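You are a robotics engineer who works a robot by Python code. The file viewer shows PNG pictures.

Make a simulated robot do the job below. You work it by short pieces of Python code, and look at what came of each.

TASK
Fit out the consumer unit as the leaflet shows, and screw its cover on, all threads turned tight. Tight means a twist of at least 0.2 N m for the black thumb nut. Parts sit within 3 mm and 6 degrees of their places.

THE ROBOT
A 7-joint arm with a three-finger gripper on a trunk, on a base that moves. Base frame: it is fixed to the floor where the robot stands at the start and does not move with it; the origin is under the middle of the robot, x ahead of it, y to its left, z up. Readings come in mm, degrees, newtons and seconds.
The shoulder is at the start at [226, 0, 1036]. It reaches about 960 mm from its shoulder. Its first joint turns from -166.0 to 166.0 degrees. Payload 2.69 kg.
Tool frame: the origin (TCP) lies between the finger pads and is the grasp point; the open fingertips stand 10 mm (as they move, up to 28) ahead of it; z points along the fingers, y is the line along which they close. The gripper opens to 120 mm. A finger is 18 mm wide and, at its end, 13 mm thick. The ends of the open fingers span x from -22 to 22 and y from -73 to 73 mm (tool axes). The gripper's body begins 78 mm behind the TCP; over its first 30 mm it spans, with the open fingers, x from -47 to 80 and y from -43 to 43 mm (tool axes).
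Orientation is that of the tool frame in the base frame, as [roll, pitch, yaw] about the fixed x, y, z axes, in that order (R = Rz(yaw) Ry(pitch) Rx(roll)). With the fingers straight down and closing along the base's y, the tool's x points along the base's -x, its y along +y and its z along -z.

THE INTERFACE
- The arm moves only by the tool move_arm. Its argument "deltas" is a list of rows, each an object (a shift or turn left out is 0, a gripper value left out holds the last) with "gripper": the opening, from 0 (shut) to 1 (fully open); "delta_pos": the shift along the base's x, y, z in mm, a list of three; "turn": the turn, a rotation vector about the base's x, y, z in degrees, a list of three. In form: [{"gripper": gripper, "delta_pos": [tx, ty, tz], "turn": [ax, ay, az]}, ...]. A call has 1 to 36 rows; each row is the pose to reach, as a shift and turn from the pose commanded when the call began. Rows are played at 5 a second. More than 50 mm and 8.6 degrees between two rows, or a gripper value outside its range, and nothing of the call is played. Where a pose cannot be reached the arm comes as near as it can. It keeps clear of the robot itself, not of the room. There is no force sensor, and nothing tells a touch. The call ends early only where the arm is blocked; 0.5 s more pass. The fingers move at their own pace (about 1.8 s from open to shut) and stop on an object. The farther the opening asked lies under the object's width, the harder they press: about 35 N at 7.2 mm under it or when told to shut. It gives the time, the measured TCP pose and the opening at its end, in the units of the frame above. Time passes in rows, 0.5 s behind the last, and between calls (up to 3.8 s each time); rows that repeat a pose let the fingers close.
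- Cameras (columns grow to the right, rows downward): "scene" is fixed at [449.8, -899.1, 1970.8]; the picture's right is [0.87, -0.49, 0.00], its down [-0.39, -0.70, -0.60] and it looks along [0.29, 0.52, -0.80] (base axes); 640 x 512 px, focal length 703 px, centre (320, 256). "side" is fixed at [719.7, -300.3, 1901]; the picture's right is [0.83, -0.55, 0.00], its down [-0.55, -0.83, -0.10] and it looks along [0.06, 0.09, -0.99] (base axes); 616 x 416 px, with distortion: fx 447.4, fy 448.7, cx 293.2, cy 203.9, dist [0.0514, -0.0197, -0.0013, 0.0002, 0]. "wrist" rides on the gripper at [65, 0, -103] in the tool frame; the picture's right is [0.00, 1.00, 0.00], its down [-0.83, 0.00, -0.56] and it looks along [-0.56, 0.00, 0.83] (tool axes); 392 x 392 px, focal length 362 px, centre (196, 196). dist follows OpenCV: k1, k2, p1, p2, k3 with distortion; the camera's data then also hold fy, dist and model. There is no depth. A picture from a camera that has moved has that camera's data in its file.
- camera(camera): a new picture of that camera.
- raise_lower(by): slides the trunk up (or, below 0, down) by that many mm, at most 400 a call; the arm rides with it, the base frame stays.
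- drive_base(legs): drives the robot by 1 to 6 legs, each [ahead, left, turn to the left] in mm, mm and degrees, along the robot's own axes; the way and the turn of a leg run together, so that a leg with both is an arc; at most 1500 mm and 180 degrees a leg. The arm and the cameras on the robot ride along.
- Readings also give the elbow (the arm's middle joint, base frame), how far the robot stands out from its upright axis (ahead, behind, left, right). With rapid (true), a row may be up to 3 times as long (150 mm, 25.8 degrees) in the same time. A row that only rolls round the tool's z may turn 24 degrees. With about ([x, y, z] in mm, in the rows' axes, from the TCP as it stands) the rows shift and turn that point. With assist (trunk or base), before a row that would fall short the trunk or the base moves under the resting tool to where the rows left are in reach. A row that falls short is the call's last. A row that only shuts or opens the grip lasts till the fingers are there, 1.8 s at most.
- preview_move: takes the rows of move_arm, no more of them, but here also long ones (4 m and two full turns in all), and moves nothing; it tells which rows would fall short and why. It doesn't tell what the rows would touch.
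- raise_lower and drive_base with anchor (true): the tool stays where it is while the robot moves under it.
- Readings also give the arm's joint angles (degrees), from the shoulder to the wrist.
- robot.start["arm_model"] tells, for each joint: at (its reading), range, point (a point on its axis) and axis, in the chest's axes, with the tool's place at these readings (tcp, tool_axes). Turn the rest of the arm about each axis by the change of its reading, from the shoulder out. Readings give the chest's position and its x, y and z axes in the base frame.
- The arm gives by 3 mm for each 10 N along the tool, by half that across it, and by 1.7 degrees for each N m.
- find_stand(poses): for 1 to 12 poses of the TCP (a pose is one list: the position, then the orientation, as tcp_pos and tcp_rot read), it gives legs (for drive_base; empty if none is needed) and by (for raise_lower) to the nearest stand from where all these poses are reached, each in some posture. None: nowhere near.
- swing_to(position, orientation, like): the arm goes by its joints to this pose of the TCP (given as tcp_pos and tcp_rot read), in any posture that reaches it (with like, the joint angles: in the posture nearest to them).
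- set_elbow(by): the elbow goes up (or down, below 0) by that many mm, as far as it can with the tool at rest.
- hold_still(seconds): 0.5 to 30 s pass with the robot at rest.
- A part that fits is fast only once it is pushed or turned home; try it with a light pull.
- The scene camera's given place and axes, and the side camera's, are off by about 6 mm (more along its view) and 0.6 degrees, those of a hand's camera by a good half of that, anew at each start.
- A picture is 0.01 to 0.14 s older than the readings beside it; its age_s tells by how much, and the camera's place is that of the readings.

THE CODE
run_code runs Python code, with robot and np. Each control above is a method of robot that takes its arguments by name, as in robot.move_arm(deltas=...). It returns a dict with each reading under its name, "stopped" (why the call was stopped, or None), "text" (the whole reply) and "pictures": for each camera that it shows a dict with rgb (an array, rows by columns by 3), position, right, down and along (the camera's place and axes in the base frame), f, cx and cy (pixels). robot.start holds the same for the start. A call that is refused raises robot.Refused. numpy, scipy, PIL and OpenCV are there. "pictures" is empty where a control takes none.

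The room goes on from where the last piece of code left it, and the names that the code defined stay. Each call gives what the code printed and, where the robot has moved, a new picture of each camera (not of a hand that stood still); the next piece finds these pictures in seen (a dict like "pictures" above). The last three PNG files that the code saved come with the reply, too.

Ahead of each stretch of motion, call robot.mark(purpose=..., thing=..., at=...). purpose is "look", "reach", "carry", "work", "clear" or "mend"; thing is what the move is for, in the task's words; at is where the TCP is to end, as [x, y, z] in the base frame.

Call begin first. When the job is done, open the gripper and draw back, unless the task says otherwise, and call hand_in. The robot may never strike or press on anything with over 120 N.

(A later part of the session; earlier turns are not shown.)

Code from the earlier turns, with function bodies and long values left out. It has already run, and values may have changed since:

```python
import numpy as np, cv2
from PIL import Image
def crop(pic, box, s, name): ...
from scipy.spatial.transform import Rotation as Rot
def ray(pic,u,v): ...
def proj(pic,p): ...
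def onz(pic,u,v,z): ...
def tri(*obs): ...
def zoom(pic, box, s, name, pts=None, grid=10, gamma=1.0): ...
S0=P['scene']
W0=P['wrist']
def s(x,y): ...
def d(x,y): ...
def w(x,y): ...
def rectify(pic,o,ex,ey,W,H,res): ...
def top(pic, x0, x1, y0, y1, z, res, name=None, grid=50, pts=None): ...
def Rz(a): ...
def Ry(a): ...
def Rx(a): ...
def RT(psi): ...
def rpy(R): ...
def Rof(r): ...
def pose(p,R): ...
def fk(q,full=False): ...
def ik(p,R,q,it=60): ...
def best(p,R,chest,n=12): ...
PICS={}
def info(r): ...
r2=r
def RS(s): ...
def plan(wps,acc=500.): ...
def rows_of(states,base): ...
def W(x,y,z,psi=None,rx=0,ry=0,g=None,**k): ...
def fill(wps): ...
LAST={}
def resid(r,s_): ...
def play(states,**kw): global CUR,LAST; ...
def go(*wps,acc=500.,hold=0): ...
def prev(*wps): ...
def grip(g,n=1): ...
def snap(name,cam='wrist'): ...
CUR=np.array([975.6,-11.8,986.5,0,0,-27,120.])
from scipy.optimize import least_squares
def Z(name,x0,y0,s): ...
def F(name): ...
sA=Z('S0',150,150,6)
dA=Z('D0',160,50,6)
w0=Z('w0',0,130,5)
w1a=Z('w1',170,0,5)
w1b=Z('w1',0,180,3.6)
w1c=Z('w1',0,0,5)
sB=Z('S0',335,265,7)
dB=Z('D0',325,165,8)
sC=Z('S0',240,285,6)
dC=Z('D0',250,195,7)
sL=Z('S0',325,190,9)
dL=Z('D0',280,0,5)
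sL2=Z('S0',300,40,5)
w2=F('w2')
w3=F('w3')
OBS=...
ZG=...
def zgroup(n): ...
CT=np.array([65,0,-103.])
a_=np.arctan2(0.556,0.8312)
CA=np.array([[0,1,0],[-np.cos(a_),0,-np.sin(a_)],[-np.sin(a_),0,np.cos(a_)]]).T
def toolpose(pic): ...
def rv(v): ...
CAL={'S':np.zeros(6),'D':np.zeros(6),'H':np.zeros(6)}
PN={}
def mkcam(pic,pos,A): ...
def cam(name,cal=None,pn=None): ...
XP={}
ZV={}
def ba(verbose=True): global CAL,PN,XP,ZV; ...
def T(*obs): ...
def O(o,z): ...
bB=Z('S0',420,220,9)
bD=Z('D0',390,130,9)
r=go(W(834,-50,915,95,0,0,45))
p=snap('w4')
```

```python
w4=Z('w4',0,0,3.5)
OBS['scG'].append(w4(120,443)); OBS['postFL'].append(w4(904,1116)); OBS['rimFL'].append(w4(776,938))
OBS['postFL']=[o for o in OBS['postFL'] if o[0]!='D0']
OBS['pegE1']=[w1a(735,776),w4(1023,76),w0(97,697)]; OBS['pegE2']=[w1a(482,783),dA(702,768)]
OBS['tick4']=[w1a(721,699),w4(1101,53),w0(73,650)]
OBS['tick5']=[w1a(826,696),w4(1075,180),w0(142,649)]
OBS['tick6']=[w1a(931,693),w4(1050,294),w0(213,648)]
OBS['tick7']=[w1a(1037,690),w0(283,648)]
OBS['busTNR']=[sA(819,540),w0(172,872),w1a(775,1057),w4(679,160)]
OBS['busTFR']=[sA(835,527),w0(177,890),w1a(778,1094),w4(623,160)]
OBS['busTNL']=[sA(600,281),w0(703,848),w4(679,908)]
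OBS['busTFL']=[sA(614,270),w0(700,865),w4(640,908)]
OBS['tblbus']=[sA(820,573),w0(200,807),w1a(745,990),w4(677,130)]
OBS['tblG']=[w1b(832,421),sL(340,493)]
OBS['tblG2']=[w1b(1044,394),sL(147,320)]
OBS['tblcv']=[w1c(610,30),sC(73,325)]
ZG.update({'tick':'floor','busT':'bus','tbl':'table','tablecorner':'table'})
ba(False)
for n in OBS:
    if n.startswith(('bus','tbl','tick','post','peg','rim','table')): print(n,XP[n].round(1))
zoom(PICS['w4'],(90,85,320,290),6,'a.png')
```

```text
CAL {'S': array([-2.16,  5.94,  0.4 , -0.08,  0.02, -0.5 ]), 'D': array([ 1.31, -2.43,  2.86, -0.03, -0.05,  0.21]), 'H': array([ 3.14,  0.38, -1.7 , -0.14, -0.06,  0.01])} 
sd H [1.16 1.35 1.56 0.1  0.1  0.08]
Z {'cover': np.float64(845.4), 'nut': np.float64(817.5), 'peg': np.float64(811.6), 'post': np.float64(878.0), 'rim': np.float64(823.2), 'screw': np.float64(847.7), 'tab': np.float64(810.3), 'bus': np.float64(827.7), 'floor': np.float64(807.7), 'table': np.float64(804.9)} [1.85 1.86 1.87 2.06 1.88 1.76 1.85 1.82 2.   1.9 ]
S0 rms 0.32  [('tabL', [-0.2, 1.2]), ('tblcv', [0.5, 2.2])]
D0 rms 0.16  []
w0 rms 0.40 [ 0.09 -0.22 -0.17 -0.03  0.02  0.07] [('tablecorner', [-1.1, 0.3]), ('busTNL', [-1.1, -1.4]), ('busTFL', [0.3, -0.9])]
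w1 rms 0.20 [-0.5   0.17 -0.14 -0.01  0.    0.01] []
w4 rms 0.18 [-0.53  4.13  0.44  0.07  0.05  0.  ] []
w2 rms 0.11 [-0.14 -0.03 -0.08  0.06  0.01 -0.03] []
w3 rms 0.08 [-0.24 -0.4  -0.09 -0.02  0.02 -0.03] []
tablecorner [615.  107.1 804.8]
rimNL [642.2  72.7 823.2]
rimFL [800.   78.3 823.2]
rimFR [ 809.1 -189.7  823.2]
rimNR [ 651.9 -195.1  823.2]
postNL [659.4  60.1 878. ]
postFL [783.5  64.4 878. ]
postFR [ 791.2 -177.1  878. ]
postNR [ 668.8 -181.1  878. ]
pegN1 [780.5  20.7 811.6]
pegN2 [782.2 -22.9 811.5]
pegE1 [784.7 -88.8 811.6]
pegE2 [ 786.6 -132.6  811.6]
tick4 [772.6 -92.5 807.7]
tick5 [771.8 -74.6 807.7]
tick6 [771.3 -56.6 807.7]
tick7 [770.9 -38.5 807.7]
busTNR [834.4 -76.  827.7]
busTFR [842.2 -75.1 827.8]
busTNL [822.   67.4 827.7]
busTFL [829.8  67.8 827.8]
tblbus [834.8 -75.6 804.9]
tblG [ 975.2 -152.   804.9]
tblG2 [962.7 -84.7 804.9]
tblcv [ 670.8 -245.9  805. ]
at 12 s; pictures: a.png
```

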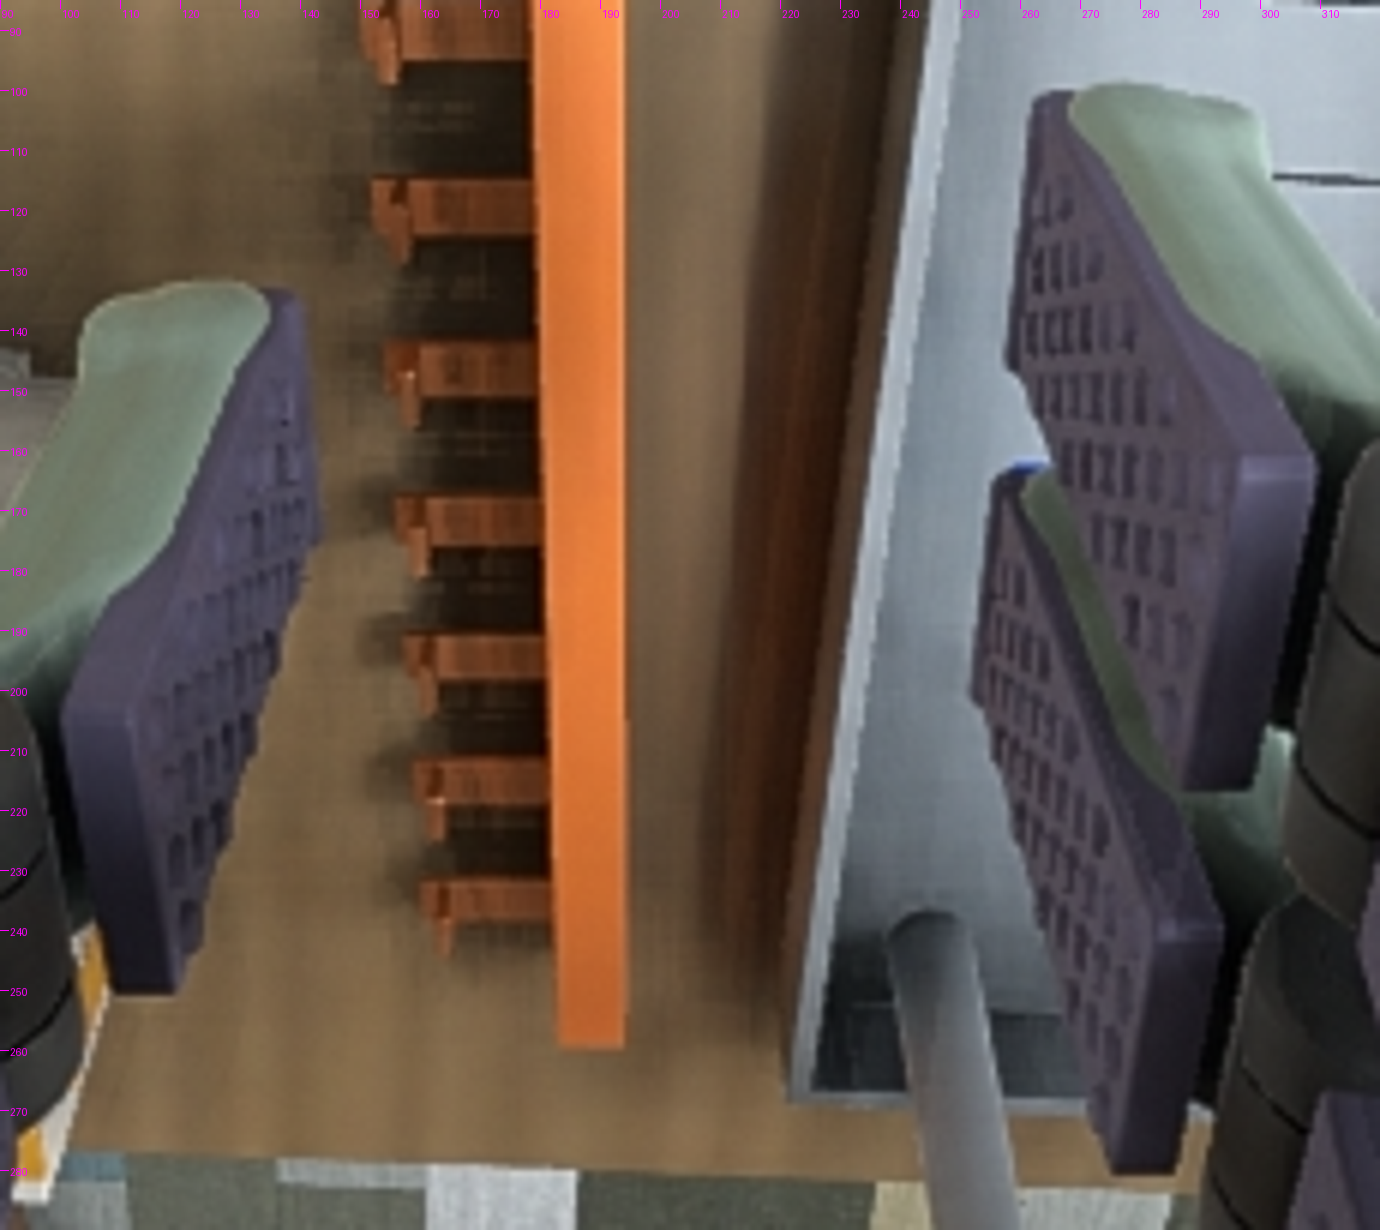

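```python
def ba(verbose=False,show=()):
    global CAL,PN,XP,ZV
    names=[n for n in OBS if len(OBS[n])>=2]
    wn=sorted({o[0] for n in names for o in OBS[n] if o[0][0]=='w'})
    groups=sorted({zgroup(n) for n in names if zgroup(n)})
    X=np.array([XP[n] if n in XP else tri(*[(cam(o[0]),o[1],o[2]) for o in OBS[n]])[0] for n in names])
    zs=np.array([np.mean([x[2] for n,x in zip(names,X) if zgroup(n)==g]) for g in groups])
    x=np.r_[CAL['S'],CAL['D'],CAL['H'],np.concatenate([PN.get(n,np.zeros(6)) for n in wn]),zs,X.ravel()]
    by={}
    for i,n in enumerate(names):
        for o in OBS[n]: by.setdefault(o[0],[]).append((i,o[1],o[2]))
    by={k:np.array(v) for k,v in by.items()}
    gi=np.array([(i,groups.index(zgroup(n))) for i,n in enumerate(names) if zgroup(n)])
    nc=18+6*len(wn)+len(groups)
    def un(x):
        cal={'S':x[:6],'D':x[6:12],'H':x[12:18]}; k=18
        pn={n:x[k+6*i:k+6*i+6] for i,n in enumerate(wn)}; k+=6*len(wn)
        return cal,pn,x[k:k+len(groups)],x[nc:].reshape(-1,3)
    def res(x,det=False):
        cal,pn,zs,X=un(x); out=[]; dd={}
        for k,v in by.items():
            e=proj(cam(k,cal,pn),X[v[:,0].astype(int)])-v[:,1:]; dd[k]=e
            out.append(e.ravel()/(0.3 if k[0]!='w' else 0.4))
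        if det: return dd
        out.append((X[gi[:,0],2]-zs[gi[:,1]])/0.15)
        out+= [cal['S']/[5,5,5,.5,.5,.5],cal['D']/[5,5,5,.5,.5,.5],(cal['H']-HP[0])/HP[1]]+[pn[n]/[.45,.45,.45,.08,.08,.08] for n in wn]
        return np.concatenate(out)
    rowpt=np.concatenate([np.repeat(v[:,0].astype(int),2) for v in by.values()]+[gi[:,0]]); nim=len(rowpt)-len(gi)
    for it in range(6):
        r0=res(x); J=np.zeros((len(r0),len(x)))
        for j in range(nc):
            y=x.copy(); y[j]+=1e-3; J[:,j]=(res(y)-r0)/1e-3
        for c in range(3):
            y=x.copy(); y[nc+c::3]+=1e-3; dcol=(res(y)-r0)/1e-3
            J[np.arange(len(rowpt)),nc+3*rowpt+c]=dcol[:len(rowpt)]
        wt=np.ones(len(r0))
        if it>0: wt[:nim]=1/(1+(r0[:nim]/2.5)**2)
        H=J.T@(J*wt[:,None]); x=x-np.linalg.solve(H,J.T@(wt*r0))
    CAL,pn,zs,X=un(x); PN.update(pn); XP.update(dict(zip(names,X))); ZV.update(dict(zip(groups,zs)))
    sd=np.sqrt(np.diag(np.linalg.inv(H)))
    print('CAL',CAL,'\nsd H',sd[12:18]); print('Z',{k:round(float(v),1) for k,v in ZV.items()},sd[18+6*len(wn):nc].max())
    for k,e in res(x,True).items():
        bad=[(names[int(by[k][i,0])],e[i].round(1).tolist()) for i in range(len(e)) if np.linalg.norm(e[i])>0.9]
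        print(k,'rms %.2f'%np.sqrt((e**2).mean()),PN.get(k,''),bad)
    for n in names:
        if verbose or (show and n.startswith(show)): print(n,XP[n].round(1))
HP=(np.zeros(6),np.array([2,2,2,.3,.3,.3]))
ba(show=('bus','post','peg','rim','tick'))
def tcam():
    e=CAL['H']; return mkcam(W0,CT+e[:3],rv(e[3:])@CA)
def ony(u,v,y):
    o,dd=ray(tcam(),u,v); return o+dd*(y-o[1])/dd[1]
for (u,v,y) in [(21,155,-60),(35,198,-60),(388,120,60),(373,168,60),(366,188,60),(355,228,60)]: print(ony(u,v,y))
for (X,Y,y) in [(303,296,-22.4),(324,530,-22.4),(1032,98,22.4),(1005,362,22.4),(993,480,22.4),(971,695,22.4),(133,722,-22.4),(180,990,-22.4),(1240,460,22.4),(1180,788,22.4),(1156,928,22.4),(1113,1170,22.4)]: print(ony(90+X/6,85+Y/6,y))
```

```text
CAL {'S': array([-2.03,  2.33,  2.72, -0.15, -0.06, -0.51]), 'D': array([ 2.13, -3.17,  4.24, -0.15, -0.15,  0.22]), 'H': array([ 1.66, -2.28,  0.49, -0.17, -0.15, -0.05])} 
sd H [0.49 0.62 1.34 0.09 0.09 0.07]
Z {'cover': 843.1, 'nut': 815.7, 'peg': 809.0, 'post': 875.7, 'rim': 820.8, 'screw': 845.4, 'tab': 807.6, 'bus': 825.3, 'floor': 805.1, 'table': 802.3} 1.7841813668689064
S0 rms 0.32  [('tabL', [-0.2, 1.2]), ('tblcv', [0.5, 2.3])]
D0 rms 0.16  []
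w0 rms 0.40 [ 0.09 -0.03 -0.24  0.01  0.02  0.08] [('tablecorner', [-1.0, 0.3]), ('busTNL', [-1.0, -1.5]), ('busTFL', [0.3, -0.9])]
w1 rms 0.19 [-0.13  0.07  0.15 -0.03 -0.02 -0.02] []
w4 rms 0.17 [0.02 0.09 0.36 0.03 0.01 0.02] []
w2 rms 0.10 [ 0.15 -0.1  -0.19  0.05 -0.01 -0.04] []
w3 rms 0.08 [-0.14 -0.03 -0.13  0.01  0.01 -0.01] []
rimNL [644.6  70.7 820.8]
rimFL [802.8  76.5 820.8]
rimFR [ 812.  -192.3  820.8]
rimNR [ 654.3 -197.7  820.8]
postNL [661.7  58.1 875.7]
postFL [786.2  62.5 875.7]
postFR [ 793.9 -179.6  875.7]
postNR [ 671.1 -183.7  875.7]
pegN1 [783.3  18.7 809. ]
pegN2 [785.1 -25.  808.9]
pegE1 [787.6 -90.9 809. ]
pegE2 [ 789.5 -134.9  809. ]
tick4 [775.4 -94.6 805.1]
tick5 [774.7 -76.6 805.1]
tick6 [774.1 -58.7 805.1]
tick7 [773.7 -40.5 805.1]
busTNR [837.4 -78.  825.2]
busTFR [845.2 -77.2 825.3]
busTNL [824.8  65.6 825.3]
busTFL [832.6  66.  825.3]
[ 10.81 -60.     4.99]
[ -6.93 -60.     5.7 ]
[21.85 60.    7.92]
[ 4.13 60.    7.89]
[-4.48 60.    8.37]
[-22.31  60.     7.34]
[ 10.8  -22.4   21.43]
[ -5.77 -22.4   21.25]
[21.23 22.4  27.34]
[ 3.54 22.4  27.09]
[-5.21 22.4  26.94]
[-22.8   22.4   26.69]
[ 15.64 -22.4  -30.69]
[  0.41 -22.4  -29.93]
[ 24.55  22.4  -25.02]
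[  7.72  22.4  -24.73]
[ -0.44  22.4  -24.83]
[-16.72  22.4  -24.77]
at 12 s; pictures: none, as the robot has not moved
```

```python
FING=[(120.1,[(21,155,8.8,-1),(35,198,-8.8,-1),(388,120,21.9,1),(373,168,4.2,1),(366,188,-4.2,1),(355,228,-21.9,1)]),
      (44.8,[(90+X/6,85+Y/6,x,sg) for X,Y,x,sg in [(303,296,8.6,-1),(324,530,-8.6,-1),(1032,98,21.7,1),(1005,362,4.3,1),(993,480,-4.3,1),(971,695,-21.7,1)]])]
def fres(x):
    e=x[:6]; c=mkcam(W0,CT+e[:3],rv(e[3:])@CA); out=[]
    for k,(o,pp) in enumerate(FING):
        for u,v,xx,sg in pp: out+=list((proj(c,[xx,sg*o/2,x[6+k]])[0]-[u,v])/1.0)
    out+=list((e-CAL['H'])/[.6,.7,1.4,.09,.09,.07]); out.append((x[6]-9)/1.0)
    return out
sol=least_squares(fres,np.r_[CAL['H'],9,27]); print(sol.x,np.round(sol.fun,1))
HP=(sol.x[:6].copy(),np.array([.3,.2,.5,.1,.1,.1]))
ba(show=('bus','post','peg','rim','tick'))
print(PICS['w4']['tp'][0],rpy(PICS['w4']['tp'][1]))
zoom(PICS['w4'],(135,30,205,105),14,'a.png')
zoom(PICS['w1'],(310,190,365,230),18,'b.png')
```

```text
[ 1.05 -1.67  1.91 -0.14 -0.16 -0.1   8.27 25.83] [ 1.3  0.9  0.1  0.8  0.3 -0.6  0.1 -0.1  0.6  0.3 -0.5 -1.2 -0.3  0.5 -0.2  0.6 -0.1 -0.2 -0.3 -0.2 -0.4 -0.3 -0.5 -0.3 -1.   0.9  1.   0.3 -0.2 -0.8 -0.7]
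CAL {'S': array([-1.64,  2.64,  2.59, -0.18, -0.06, -0.48]), 'D': array([ 2.43, -2.26,  3.63, -0.19, -0.15,  0.25]), 'H': array([ 1.35, -1.79,  1.66, -0.12, -0.13, -0.06])} 
sd H [0.25 0.19 0.47 0.06 0.06 0.06]
Z {'cover': 842.0, 'nut': 814.7, 'peg': 808.0, 'post': 874.6, 'rim': 819.7, 'screw': 844.4, 'tab': 806.5, 'bus': 824.3, 'floor': 804.1, 'table': 801.3} 1.1773054944931978
S0 rms 0.32  [('tabL', [-0.2, 1.2]), ('tblcv', [0.5, 2.2])]
D0 rms 0.16  []
w0 rms 0.40 [ 0.05 -0.06 -0.23  0.01  0.02  0.08] [('tablecorner', [-1.1, 0.3]), ('busTNL', [-1.1, -1.4]), ('busTFL', [0.3, -0.9])]
w1 rms 0.19 [-0.14  0.01  0.3  -0.01 -0.04 -0.02] [('busTNR', [0.8, 0.4])]
w4 rms 0.17 [ 0.5   0.1   0.47  0.03 -0.02  0.01] []
w2 rms 0.10 [-0.07 -0.06 -0.28  0.05  0.01 -0.03] []
w3 rms 0.09 [-0.35  0.01 -0.31  0.02  0.03 -0.02] []
rimNL [644.7  70.9 819.7]
rimFL [802.9  76.7 819.7]
rimFR [ 812.3 -192.   819.7]
rimNR [ 654.6 -197.5  819.7]
postNL [661.9  58.3 874.6]
postFL [786.3  62.7 874.6]
postFR [ 794.3 -179.3  874.6]
postNR [ 671.4 -183.4  874.6]
pegN1 [783.5  18.9 808. ]
pegN2 [785.3 -24.8 807.9]
pegE1 [787.8 -90.7 808. ]
pegE2 [ 789.8 -134.7  808. ]
tick4 [775.7 -94.4 804.1]
tick5 [774.9 -76.4 804.1]
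tick6 [774.4 -58.5 804.1]
tick7 [773.9 -40.3 804.1]
busTNR [837.6 -77.8 824.2]
busTFR [845.4 -76.9 824.3]
busTNL [825.   65.7 824.3]
busTFL [832.7  66.2 824.4]
[832.21 -49.75 911.98] [179.92  -0.11 -84.8 ]
at 12 s; pictures: a.png, b.png
```

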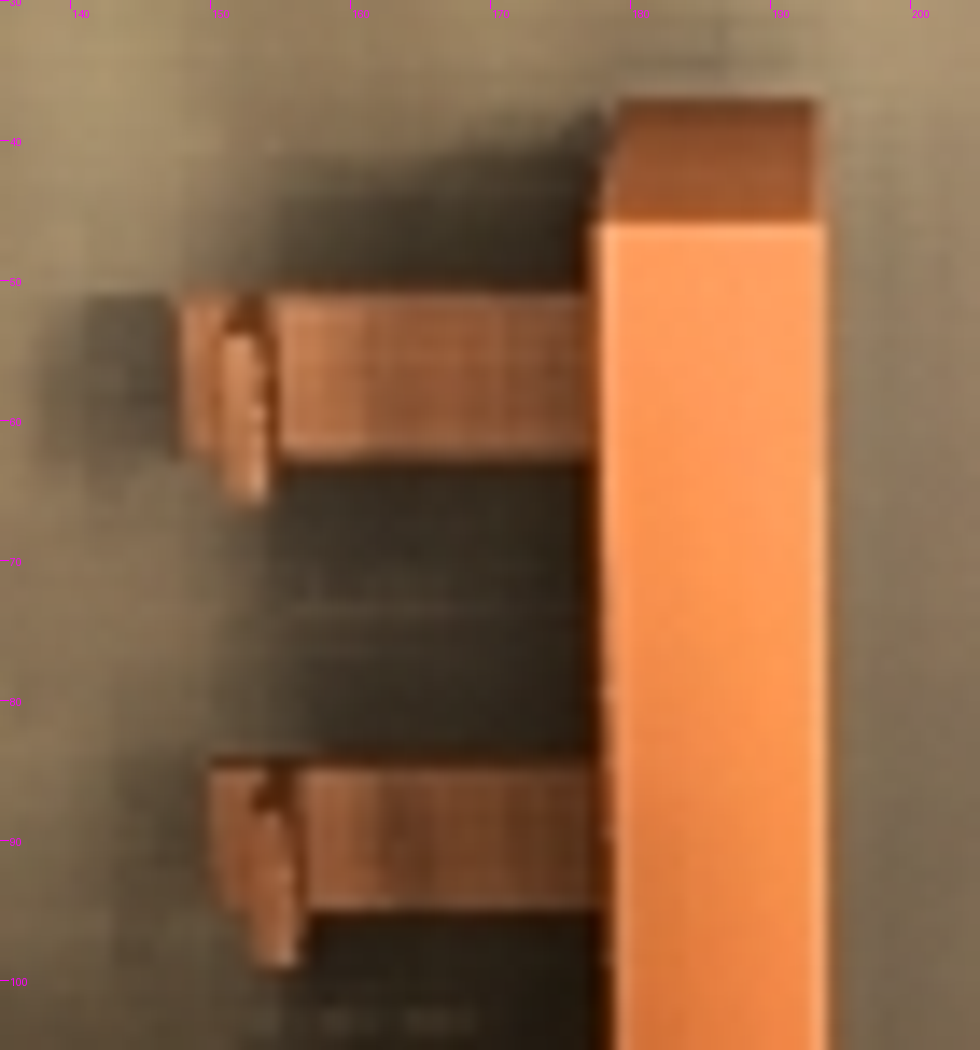

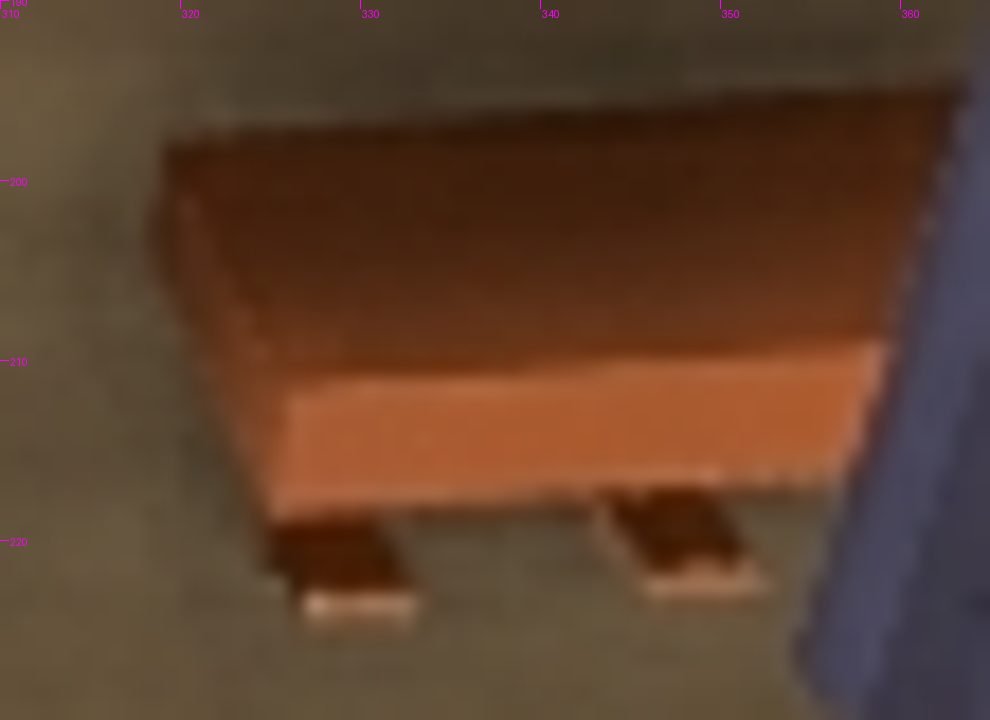

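```python
a4=Z('w4',135,30,14); b1=Z('w1',310,190,18)
print(T(a4(240,335),b1(306,606)),T(a4(251,503),b1(417,604)),T(a4(275,812),b1(648,586)),T(a4(282,966),b1(765,583)))
for z in (808,810,812): print(z,O(a4(180,295),z),O(a4(185,460),z))
```

```text
(array([858.8, -69.6, 814.7]), [0.1, 0.1]) (array([858.2, -63.8, 815.3]), [0.0, 0.0]) (array([856.9, -51.9, 815.4]), [0.2, 0.2]) (array([856.5, -45.9, 815.7]), [0.1, 0.1])
808 [861.8 -69.4 808. ] [861.5 -63.3 808. ]
810 [861.6 -69.9 810. ] [861.3 -63.8 810. ]
812 [861.4 -70.3 812. ] [861.1 -64.3 812. ]
at 12 s; pictures: none, as the robot has not moved
```

```python
CUR[:3]=[832.7,-49.65,912.45]
r=go(W(835.2,-5.7,868,95,g=22,b=20),W(835.2,-5.7,843,v=80))
p=snap('w5')
r=grip(0)
p=snap('w6')
Image.fromarray(np.hstack([cv2.resize(PICS[n]['rgb'],None,fx=2,fy=2,interpolation=cv2.INTER_CUBIC) for n in ('w5','w6')])).save('a.png')
```

```text
t 13.3 cmd [835.2  -5.7 843.   95.    0.    0.   22. ] dp [-0.3 -1.2 -1.4] dr [-0.12  0.19  0.1 ] open 21.9 q [-87.3, 98.1, 82.6, 95.6, 81.0, 96.6, 75.5]
t 14.3 cmd [835.2  -5.7 843.   95.    0.    0.    0. ] dp [-0.4 -1.1 -1.3] dr [-0.12  0.19  0.1 ] open 8.1 q [-87.3, 98.1, 82.6, 95.7, 81.0, 96.6, 75.5]
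at 14 s; pictures: scene, wrist, side, a.png
```

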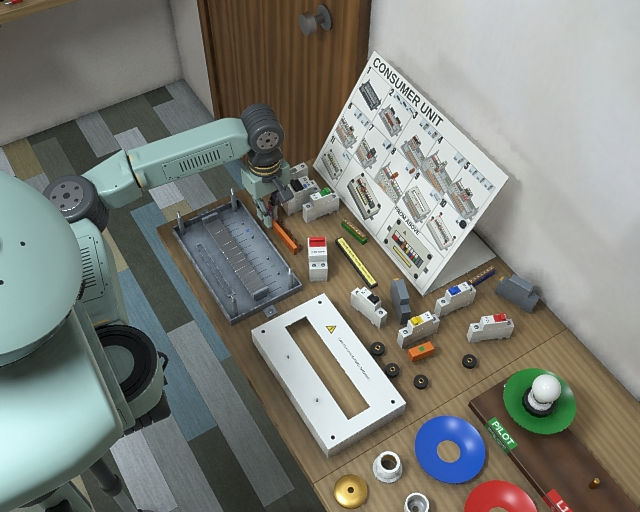

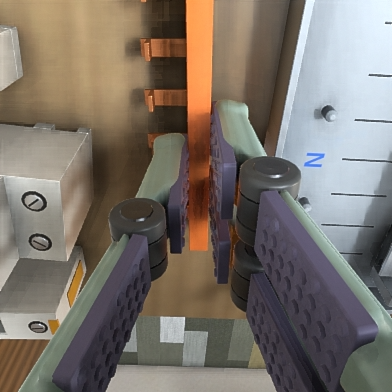

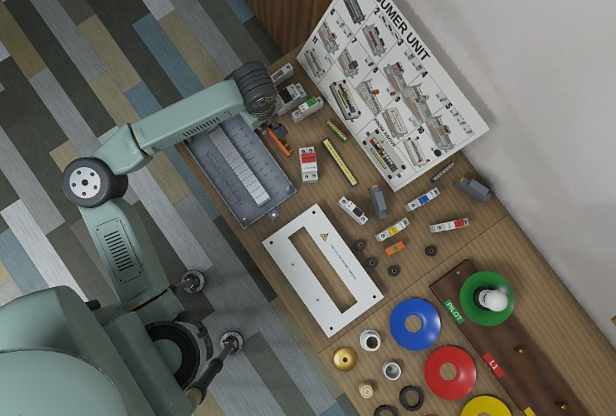

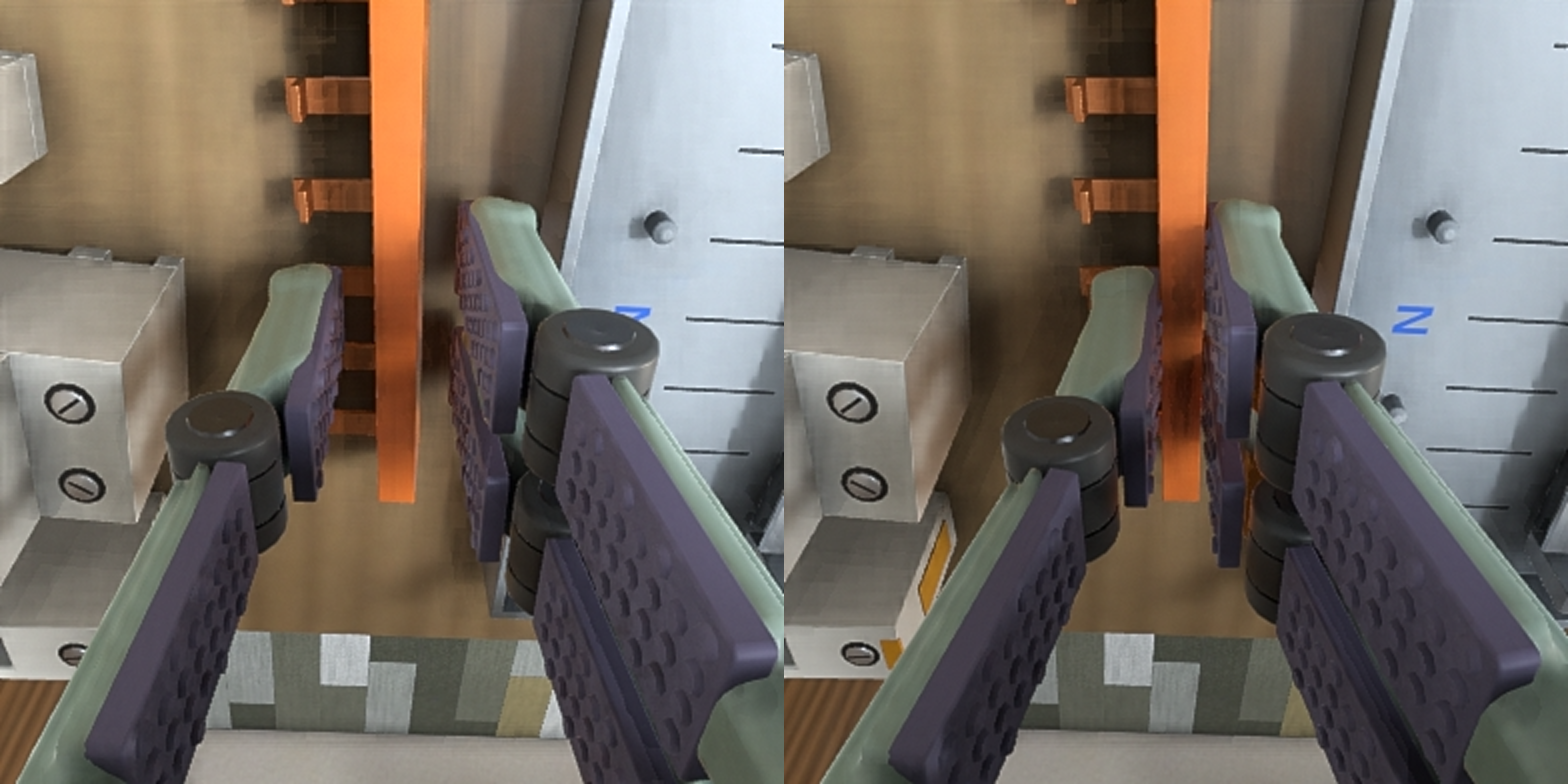

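```python
w5=Z('w5',0,0,2)
OBS['scRCD2'].append(w5(70,402)); OBS['scRCD1'].append(w5(82,485)); OBS['pegN2']=[w5(663,232),w0(346,693)]; OBS['pegN1']=[w0(513,689),dA(488,470)]
OBS['busTNL']=[w4(679,908),w5(415,502)]; OBS['busTFL']=[w4(640,908),w5(379,502)]
OBS['tick7'].append(w5(739,150)); OBS['tick8']=[w5(711,240),w0(349,645)]; OBS['tick9']=[w5(686,318),w0(418,644)]; OBS['tick10']=[w5(664,388),w0(488,642)]
del OBS['tblcv']
ba(show=('bus','peg','tick'))
robot.mark(purpose='carry',thing='busbar',at=[681,-61,846])
r=go(W(835.2,-5.7,885,95,v=150,b=20),W(760,-45,890,93,b=30),W(690,-63,880,92))
p=snap('w7')
zoom(p,(0,0,392,392),3.5,'a.png',grid=20)
```

```text
CAL {'S': array([-1.18,  3.32,  3.47, -0.23, -0.02, -0.49]), 'D': array([ 2.55, -1.94,  3.44, -0.22, -0.14,  0.24]), 'H': array([ 1.35, -1.83,  1.58, -0.09, -0.08, -0.06])} 
sd H [0.23 0.18 0.47 0.05 0.06 0.06]
Z {'cover': 841.9, 'nut': 814.4, 'peg': 808.6, 'post': 874.4, 'rim': 819.4, 'screw': 844.0, 'tab': 806.3, 'bus': 823.8, 'floor': 804.2, 'table': 800.8} 1.1536598438800598
S0 rms 0.24  [('tabL', [-0.2, 1.2])]
D0 rms 0.16  []
w0 rms 0.28 [ 0.04 -0.05 -0.16  0.02  0.01  0.06] [('tablecorner', [-1.0, 0.2])]
w1 rms 0.18 [-0.08 -0.09  0.24 -0.02 -0.04 -0.02] []
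w4 rms 9.46 [ 0.19 -0.02  0.4   0.    0.02 -0.01] [('busTNL', [0.0, -32.8]), ('busTFL', [-0.5, -32.8])]
w5 rms 0.09 [ 0.35  0.28  0.31  0.   -0.04  0.05] []
w2 rms 0.11 [-0.09 -0.15 -0.45  0.04  0.02 -0.03] []
w3 rms 0.10 [-0.43  0.   -0.4   0.02  0.04 -0.02] []
pegN1 [784.   18.5 808.6]
pegN2 [784.9 -25.  808.6]
pegE1 [787.6 -91.1 808.6]
pegE2 [ 789.2 -135.1  808.6]
tick4 [775.4 -94.7 804.1]
tick5 [774.6 -76.8 804.1]
tick6 [774.1 -58.8 804.1]
tick7 [773.5 -40.6 804.2]
busTNR [837.4 -78.  823.7]
busTFR [845.2 -77.2 823.8]
busTNL [827.2  35.7 823.8]
busTFL [835.   36.4 823.8]
tick8 [772.7 -22.7 804.2]
tick9 [772.1  -4.9 804.2]
tick10 [771.4  13.3 804.2]
t 16.0 cmd [690. -63. 880.  92.   0.   0.   0.] dp [1.1 2.6 3.1] dr [-0.1 -0.   0.2] open 8.1 q [-109.8, 102.6, 73.9, 122.6, 70.4, 96.3, 72.2]
at 16 s; pictures: scene, wrist, side, a.png
```

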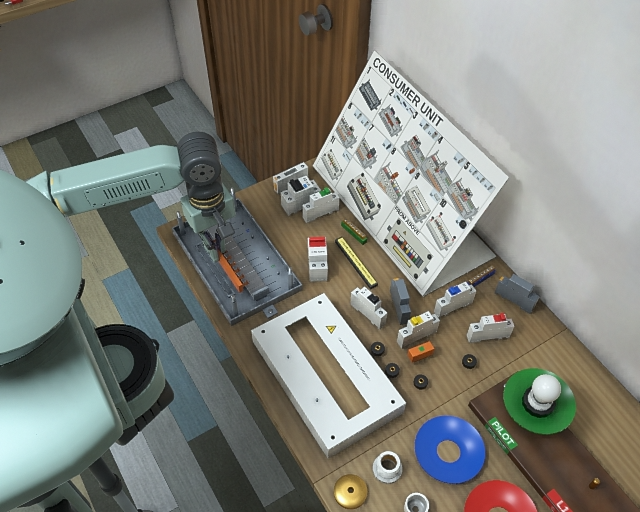

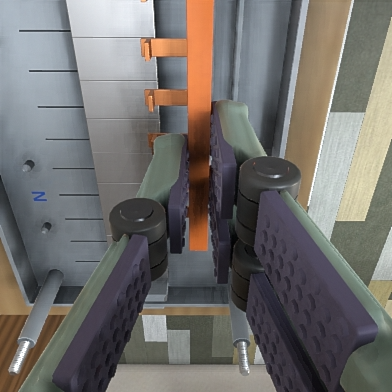

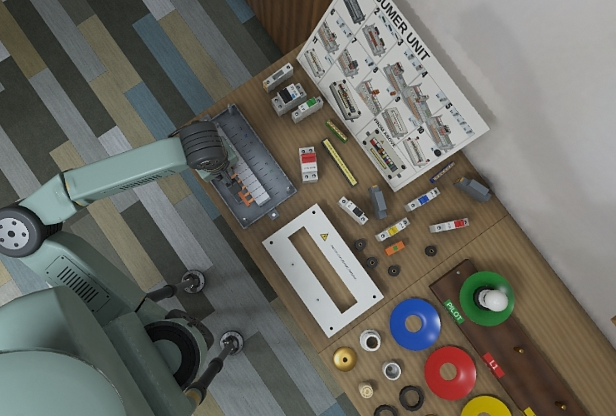

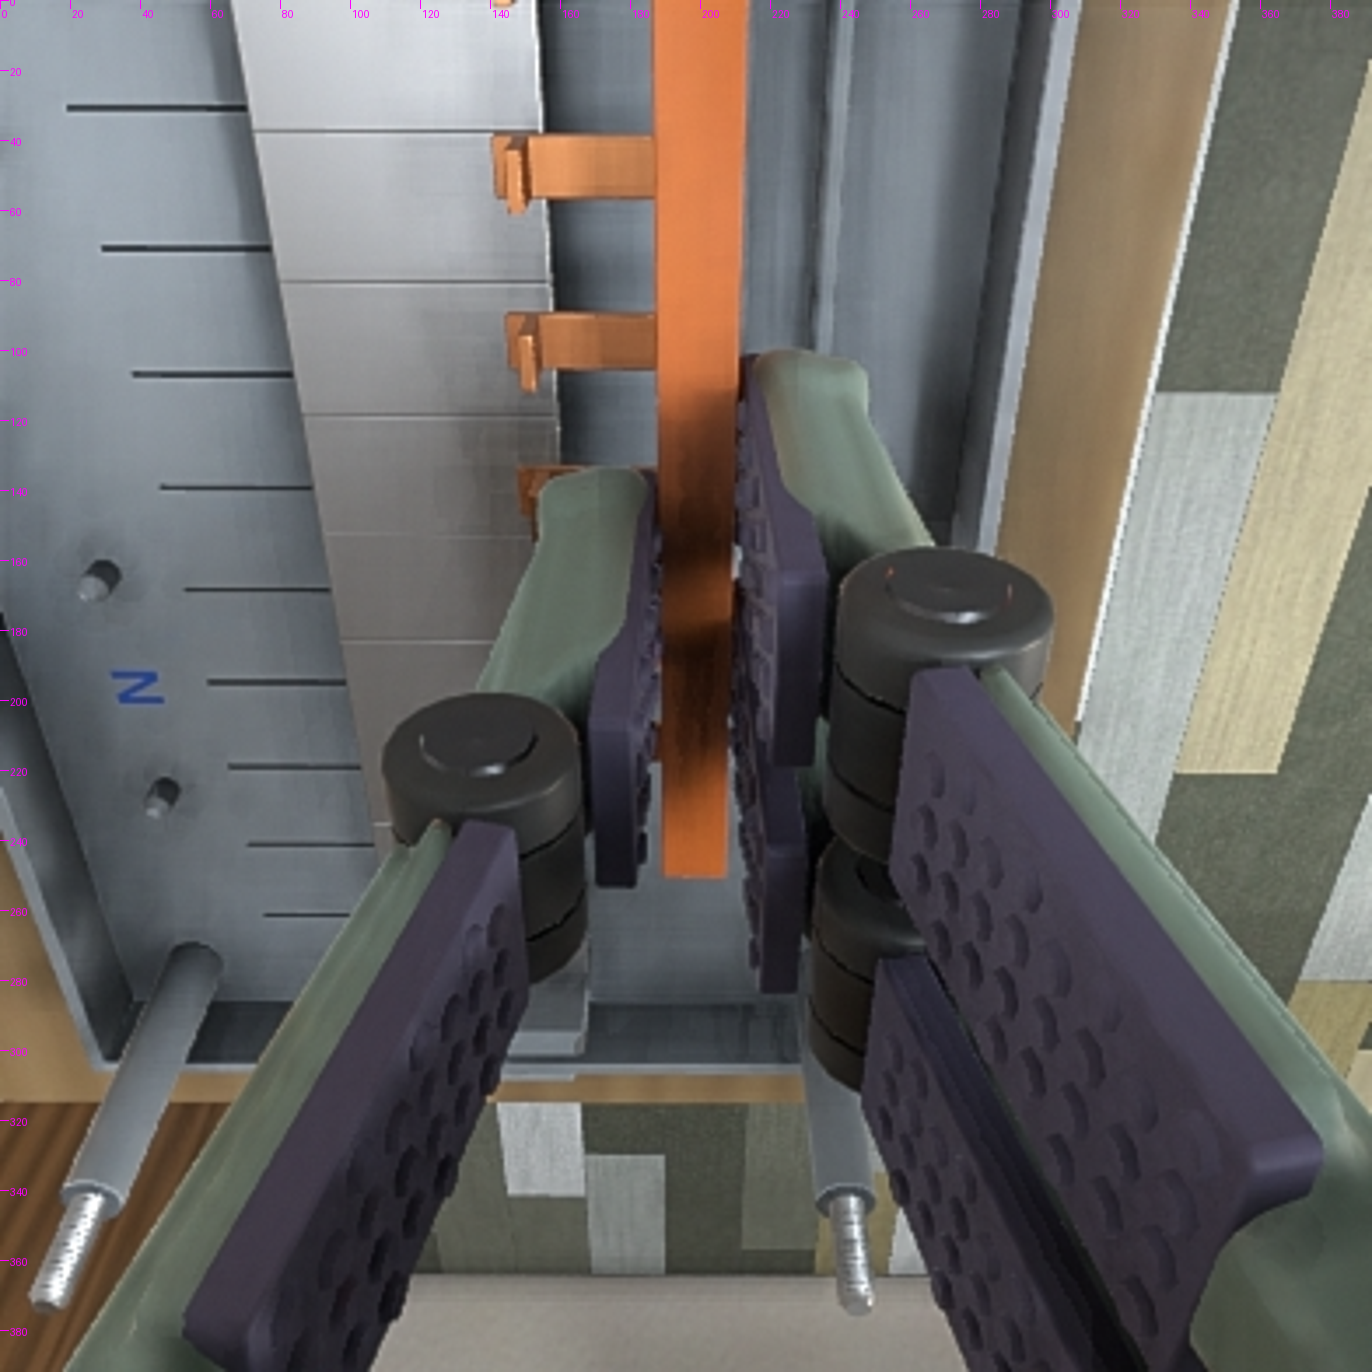

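```python
print(LAST['text'])
print(PICS['w7']['position'],seen['wrist']['position'],toolpose(PICS['w7'])[0],toolpose(seen['wrist'])[0])
OBS['busTNL']=[sA(600,281),w4(679,908)]; OBS['busTFL']=[sA(614,270),w4(640,908)]
def diffpic(a,b,box,s,name):
    d_=np.abs(a['rgb'].astype(int)-b['rgb'].astype(int)).max(2)
    im=np.hstack([b['rgb'][box[1]:box[3],box[0]:box[2]],np.repeat(np.clip(d_*3,0,255).astype(np.uint8)[box[1]:box[3],box[0]:box[2],None],3,2)])
    Image.fromarray(im).resize((int(im.shape[1]*s),int(im.shape[0]*s)),Image.BICUBIC).save(name)
diffpic(S0,seen['scene'],(150,140,560,470),2,'a.png')
```

```text
time: 16.0
tcp_pos: [691.1, -60.4, 883.1]
tcp_rot: [180.0, -0.1, -87.8]
opening: 8.1
joint angles: [-109.8, 102.6, 73.9, 122.6, 70.4, 96.3, 72.2]
elbow: [338.1, 2.3, 1068.4]
joints allow a turn about the tool's z of: [100.0, -50.0]
trunk travel left (down, up): [-553.0, 60.0]
robot x, y, heading: [199.0, -336.7, 0.2]
stands out: [537.0, 306.0, 409.0, 306.0]
chest position: [327.1, -335.2, 978.1]
chest axes: [[1.0, 0.0, -0.0001], [0.0, 1.0, -0.0001], [0.0001, 0.0001, 1.0]]
[ 694.2 -124.9  984.6] [ 694.2 -124.9  984.6] [691.32 -60.31 882.26] [691.54 -60.23 881.43]
at 16 s; pictures: a.png
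```

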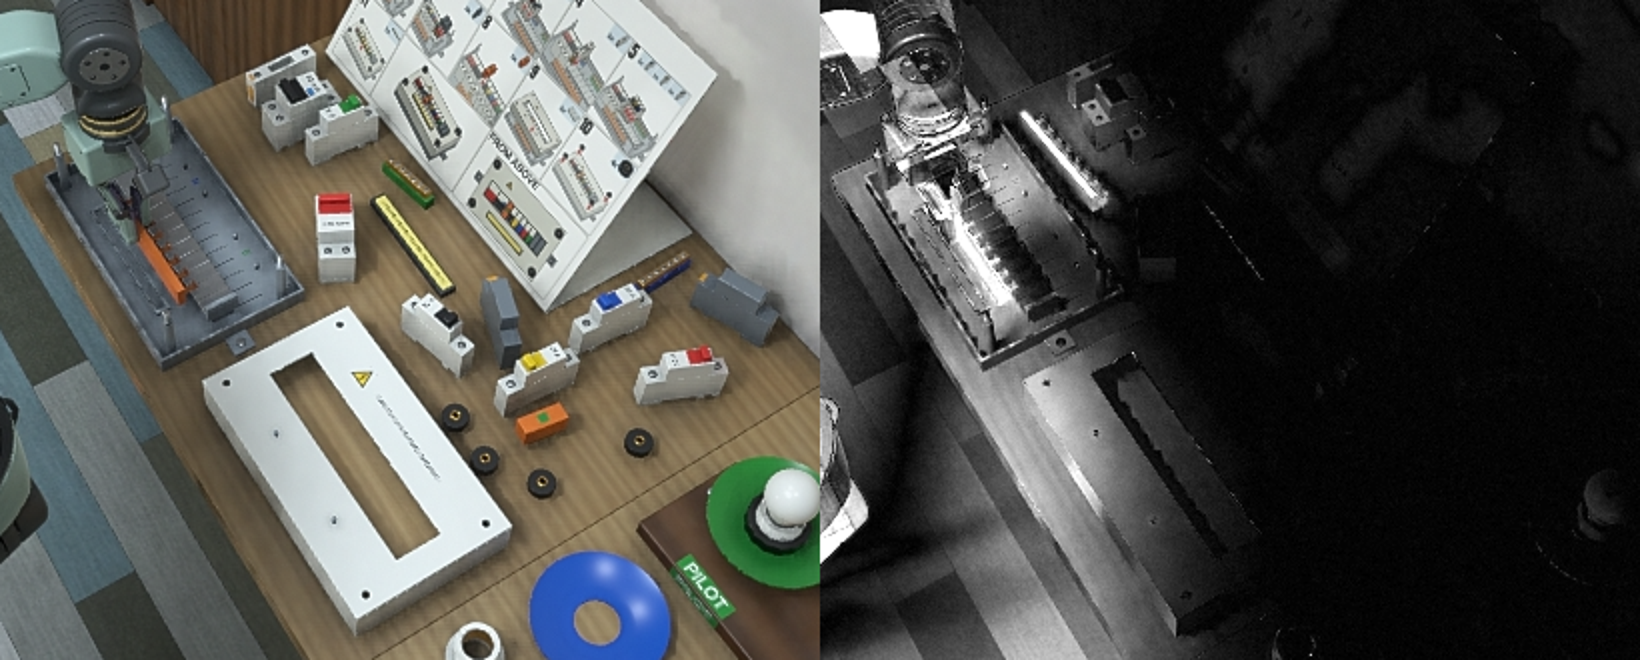

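```python
w7=Z('w7',0,0,3.5)
for k,(X,Y) in zip(range(4,13),[(67,108),(101,248),(132,374),(160,487),(184,589),(207,682),(228,766),(247,845),(264,914)]):
    OBS.setdefault('tick%d'%k,[]).append(w7(X,Y))
OBS['tick11']+=[w0(558,640),w5(644,451)]; OBS['tick12']+=[w0(628,638)]
OBS['pegN2'].append(w7(90,590)); OBS['pegN1'].append(w7(155,806)); OBS['postFL'].append(w7(47,1303)); OBS['postNL'].append(w7(857,1305)); OBS['rimFL'].append(w7(98,1073))
# rail lines: index as ticks; far and near ends
for k,(far,near) in {4:((253,131),(545,131)),5:((280,281),(552,282)),6:((302,414),(557,415))}.items():
    OBS['railF%d'%k]=[w7(*far)]; OBS['railN%d'%k]=[w7(*near)]
OBS['railF4'].append(w1a(777,575)); OBS['railF5'].append(w1a(893,572)); OBS['railF6'].append(w1a(1010,568))
OBS['railN4'].append(w1a(813,344)); OBS['railN5'].append(w1a(938,340)); OBS['railN6'].append(w1a(1064,337))
ZG['rail']='rail'
ba(show=('peg','tick','rail','post','rim'))
```

```text
CAL {'S': array([-0.74,  3.35,  3.86, -0.23,  0.03, -0.5 ]), 'D': array([ 3.02, -2.03,  3.69, -0.21, -0.1 ,  0.22]), 'H': array([ 1.44, -1.81,  1.55, -0.09, -0.07, -0.06])} 
sd H [0.22 0.18 0.47 0.05 0.06 0.06]
Z {'cover': 842.1, 'nut': 814.5, 'peg': 809.0, 'post': 874.7, 'rim': 819.8, 'screw': 844.0, 'tab': 806.5, 'bus': 823.9, 'floor': 804.1, 'table': 800.9, 'rail': 820.3} 1.303798795726306
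S0 rms 0.24  [('tabL', [-0.2, 1.2])]
D0 rms 0.16  []
w0 rms 0.28 [ 0.11  0.03 -0.09  0.02  0.01  0.06] []
w1 rms 0.19 [-0.13 -0.02  0.21 -0.02 -0.05 -0.02] []
w4 rms 0.20 [-0.03  0.12  0.63  0.06  0.02  0.04] []
w7 rms 0.19 [ 0.17 -0.42 -0.25 -0.03 -0.   -0.04] []
w5 rms 0.13 [ 0.44  0.39  0.28 -0.02 -0.05  0.05] []
w2 rms 0.11 [-0.14 -0.13 -0.44  0.05  0.02 -0.04] []
w3 rms 0.10 [-0.44  0.02 -0.41  0.02  0.04 -0.02] []
rimNL [644.4  70.8 819.8]
rimFL [802.2  76.8 819.8]
rimFR [ 811.8 -192.2  819.8]
rimNR [ 654.1 -197.6  819.8]
postNL [661.9  58.4 874.7]
postFL [785.7  62.7 874.7]
postFR [ 793.8 -179.4  874.7]
postNR [ 671.  -183.6  874.8]
pegN1 [783.6  18.7 809. ]
pegN2 [785.2 -25.1 809.1]
pegE1 [787.4 -91.  809. ]
pegE2 [ 788.9 -135.1  809. ]
tick4 [775.1 -94.6 804.1]
tick5 [774.5 -76.7 804.1]
tick6 [773.9 -58.7 804.1]
tick7 [773.4 -40.6 804. ]
tick8 [772.7 -22.7 804.1]
tick9 [772.1  -4.8 804.1]
tick10 [771.4  13.3 804.1]
tick11 [770.8  31.6 804.1]
tick12 [770.2  49.2 804.1]
railF4 [746.3 -95.7 820.3]
railN4 [711.4 -97.2 820.3]
railF5 [745.6 -77.9 820.3]
railN5 [710.8 -79.3 820.3]
railF6 [745.1 -60.  820.3]
railN6 [710.4 -61.4 820.3]
at 16 s; pictures: none, as the robot has not moved
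```

```python
UO=np.array([727.8,-60.5,0]); UY=2.0
def toU(p): return (np.array(p)-UO)@Rz(UY)
def frU(u,v,z): return UO+Rz(UY)@np.array([u,v,z])
for n in XP:
    if n.startswith(('peg','post','rim','rail','tab')): print(n,toU(XP[n]).round(1))
for z in (806,807,808):
    print(z,'R outer',toU(O(w1a(540,55),z)),toU(O(w1a(535,170),z)),'inner',toU(O(w1a(571,72),z)),toU(O(w1a(566,146),z)))
    print('  L outer',toU(O(w0(428,325),z)),toU(O(w0(436,370),z)),'inner',toU(O(w0(412,333),z)),toU(O(w0(417,360),z)))
    print('  w7',[toU(O(w7(*q),z)).round(1) for q in [(853,0),(831,350),(835,0),(817,350)]])
def tpt(u,v,z):
    o,dd=ray(tcam(),u,v); return o+dd*(z-o[2])/dd[2]
c5=cam('w5'); print('tool at grasp',c5['p'],rpy(c5['R']))
zt=c5['p'][2]-823.9
for X,Y in [(653,0),(748,0),(657,350),(738,350),(663,877),(726,877)]: print(tpt(X/3.5,Y/3.5,zt))
for X,Y in [(653,135),(653,198),(656,314),(656,369)]: print('tooth',tpt(X/3.5,Y/3.5,zt+16))
c7=cam('w7'); print(c7['p'],rpy(c7['R']),toU(c7['p']))
zoom(PICS['w7'],(130,0,320,130),7,'a.png')
```

```text
tablecorner [-104.7  169.7  800.8]
tabL [ -1.1 147.2 806.5]
tabR [  -0.3 -146.7  806.5]
rimNL [-78.8 134.2 819.8]
rimFL [ 79.1 134.6 819.8]
rimFR [  79.4 -134.5  819.8]
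rimNR [ -78.4 -134.4  819.8]
postNL [-61.7 121.1 874.7]
postFL [ 62.2 121.1 874.7]
postFR [  61.8 -121.2  874.7]
postNR [ -61.  -121.   874.8]
pegN1 [ 58.5  77.2 809. ]
pegN2 [ 58.6  33.4 809.1]
pegE1 [ 58.5 -32.6 809. ]
pegE2 [ 58.4 -76.7 809. ]
railF4 [ 17.3 -35.9 820.3]
railN4 [-17.7 -36.1 820.3]
railF5 [ 17.2 -18.  820.3]
railN5 [-17.6 -18.2 820.3]
railF6 [ 17.3  -0.1 820.3]
railN6 [-17.4  -0.3 820.3]
806 R outer [-54.81 -76.63 806.  ] [-39.87 -75.85 806.  ] inner [-52.55 -72.01 806.  ] [-42.93 -71.75 806.  ]
  L outer [-53.54  77.12 806.  ] [-41.06  76.48 806.  ] inner [-51.48  73.04 806.  ] [-43.99  72.58 806.  ]
  w7 [array([-55.2, -48.8, 806. ]), array([-55.6,  -4.6, 806. ]), array([-53. , -48.8, 806. ]), array([-53.6,  -4.5, 806. ])]
807 R outer [-55.01 -76.83 807.  ] [-40.08 -76.15 807.  ] inner [-52.65 -72.21 807.  ] [-43.14 -71.94 807.  ]
  L outer [-54.23  77.44 807.  ] [-41.75  76.8  807.  ] inner [-52.17  73.37 807.  ] [-44.68  73.   807.  ]
  w7 [array([-55.1, -48.9, 807. ]), array([-55.4,  -5. , 807. ]), array([-52.8, -48.9, 807. ]), array([-53.4,  -4.9, 807. ])]
808 R outer [-55.12 -77.02 808.  ] [-40.19 -76.34 808.  ] inner [-52.86 -72.4  808.  ] [-43.24 -72.13 808.  ]
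  L outer [-54.92  77.86 808.  ] [-42.43  77.23 808.  ] inner [-52.86  73.79 808.  ] [-45.37  73.43 808.  ]
  w7 [array([-54.9, -49. , 808. ]), array([-55.3,  -5.3, 808. ]), array([-52.7, -49. , 808. ]), array([-53.3,  -5.2, 808. ])]
tool at grasp [834.82  -6.53 841.63] [179.85  -0.16 -84.7 ]
[55.11 -4.34 17.73]
[55.12  3.55 17.73]
[25.39 -4.36 17.73]
[25.4   3.43 17.73]
[-42.45  -4.39  17.73]
[-42.45   3.54  17.73]
tooth [41.73 -4.84 33.73]
tooth [35.74 -4.92 33.73]
tooth [23.83 -4.76 33.73]
tooth [17.75 -4.83 33.73]
[691.49 -60.73 882.02] [-179.99   -0.16  -87.74] [-36.29   1.03 882.02]
at 16 s; pictures: a.png
```

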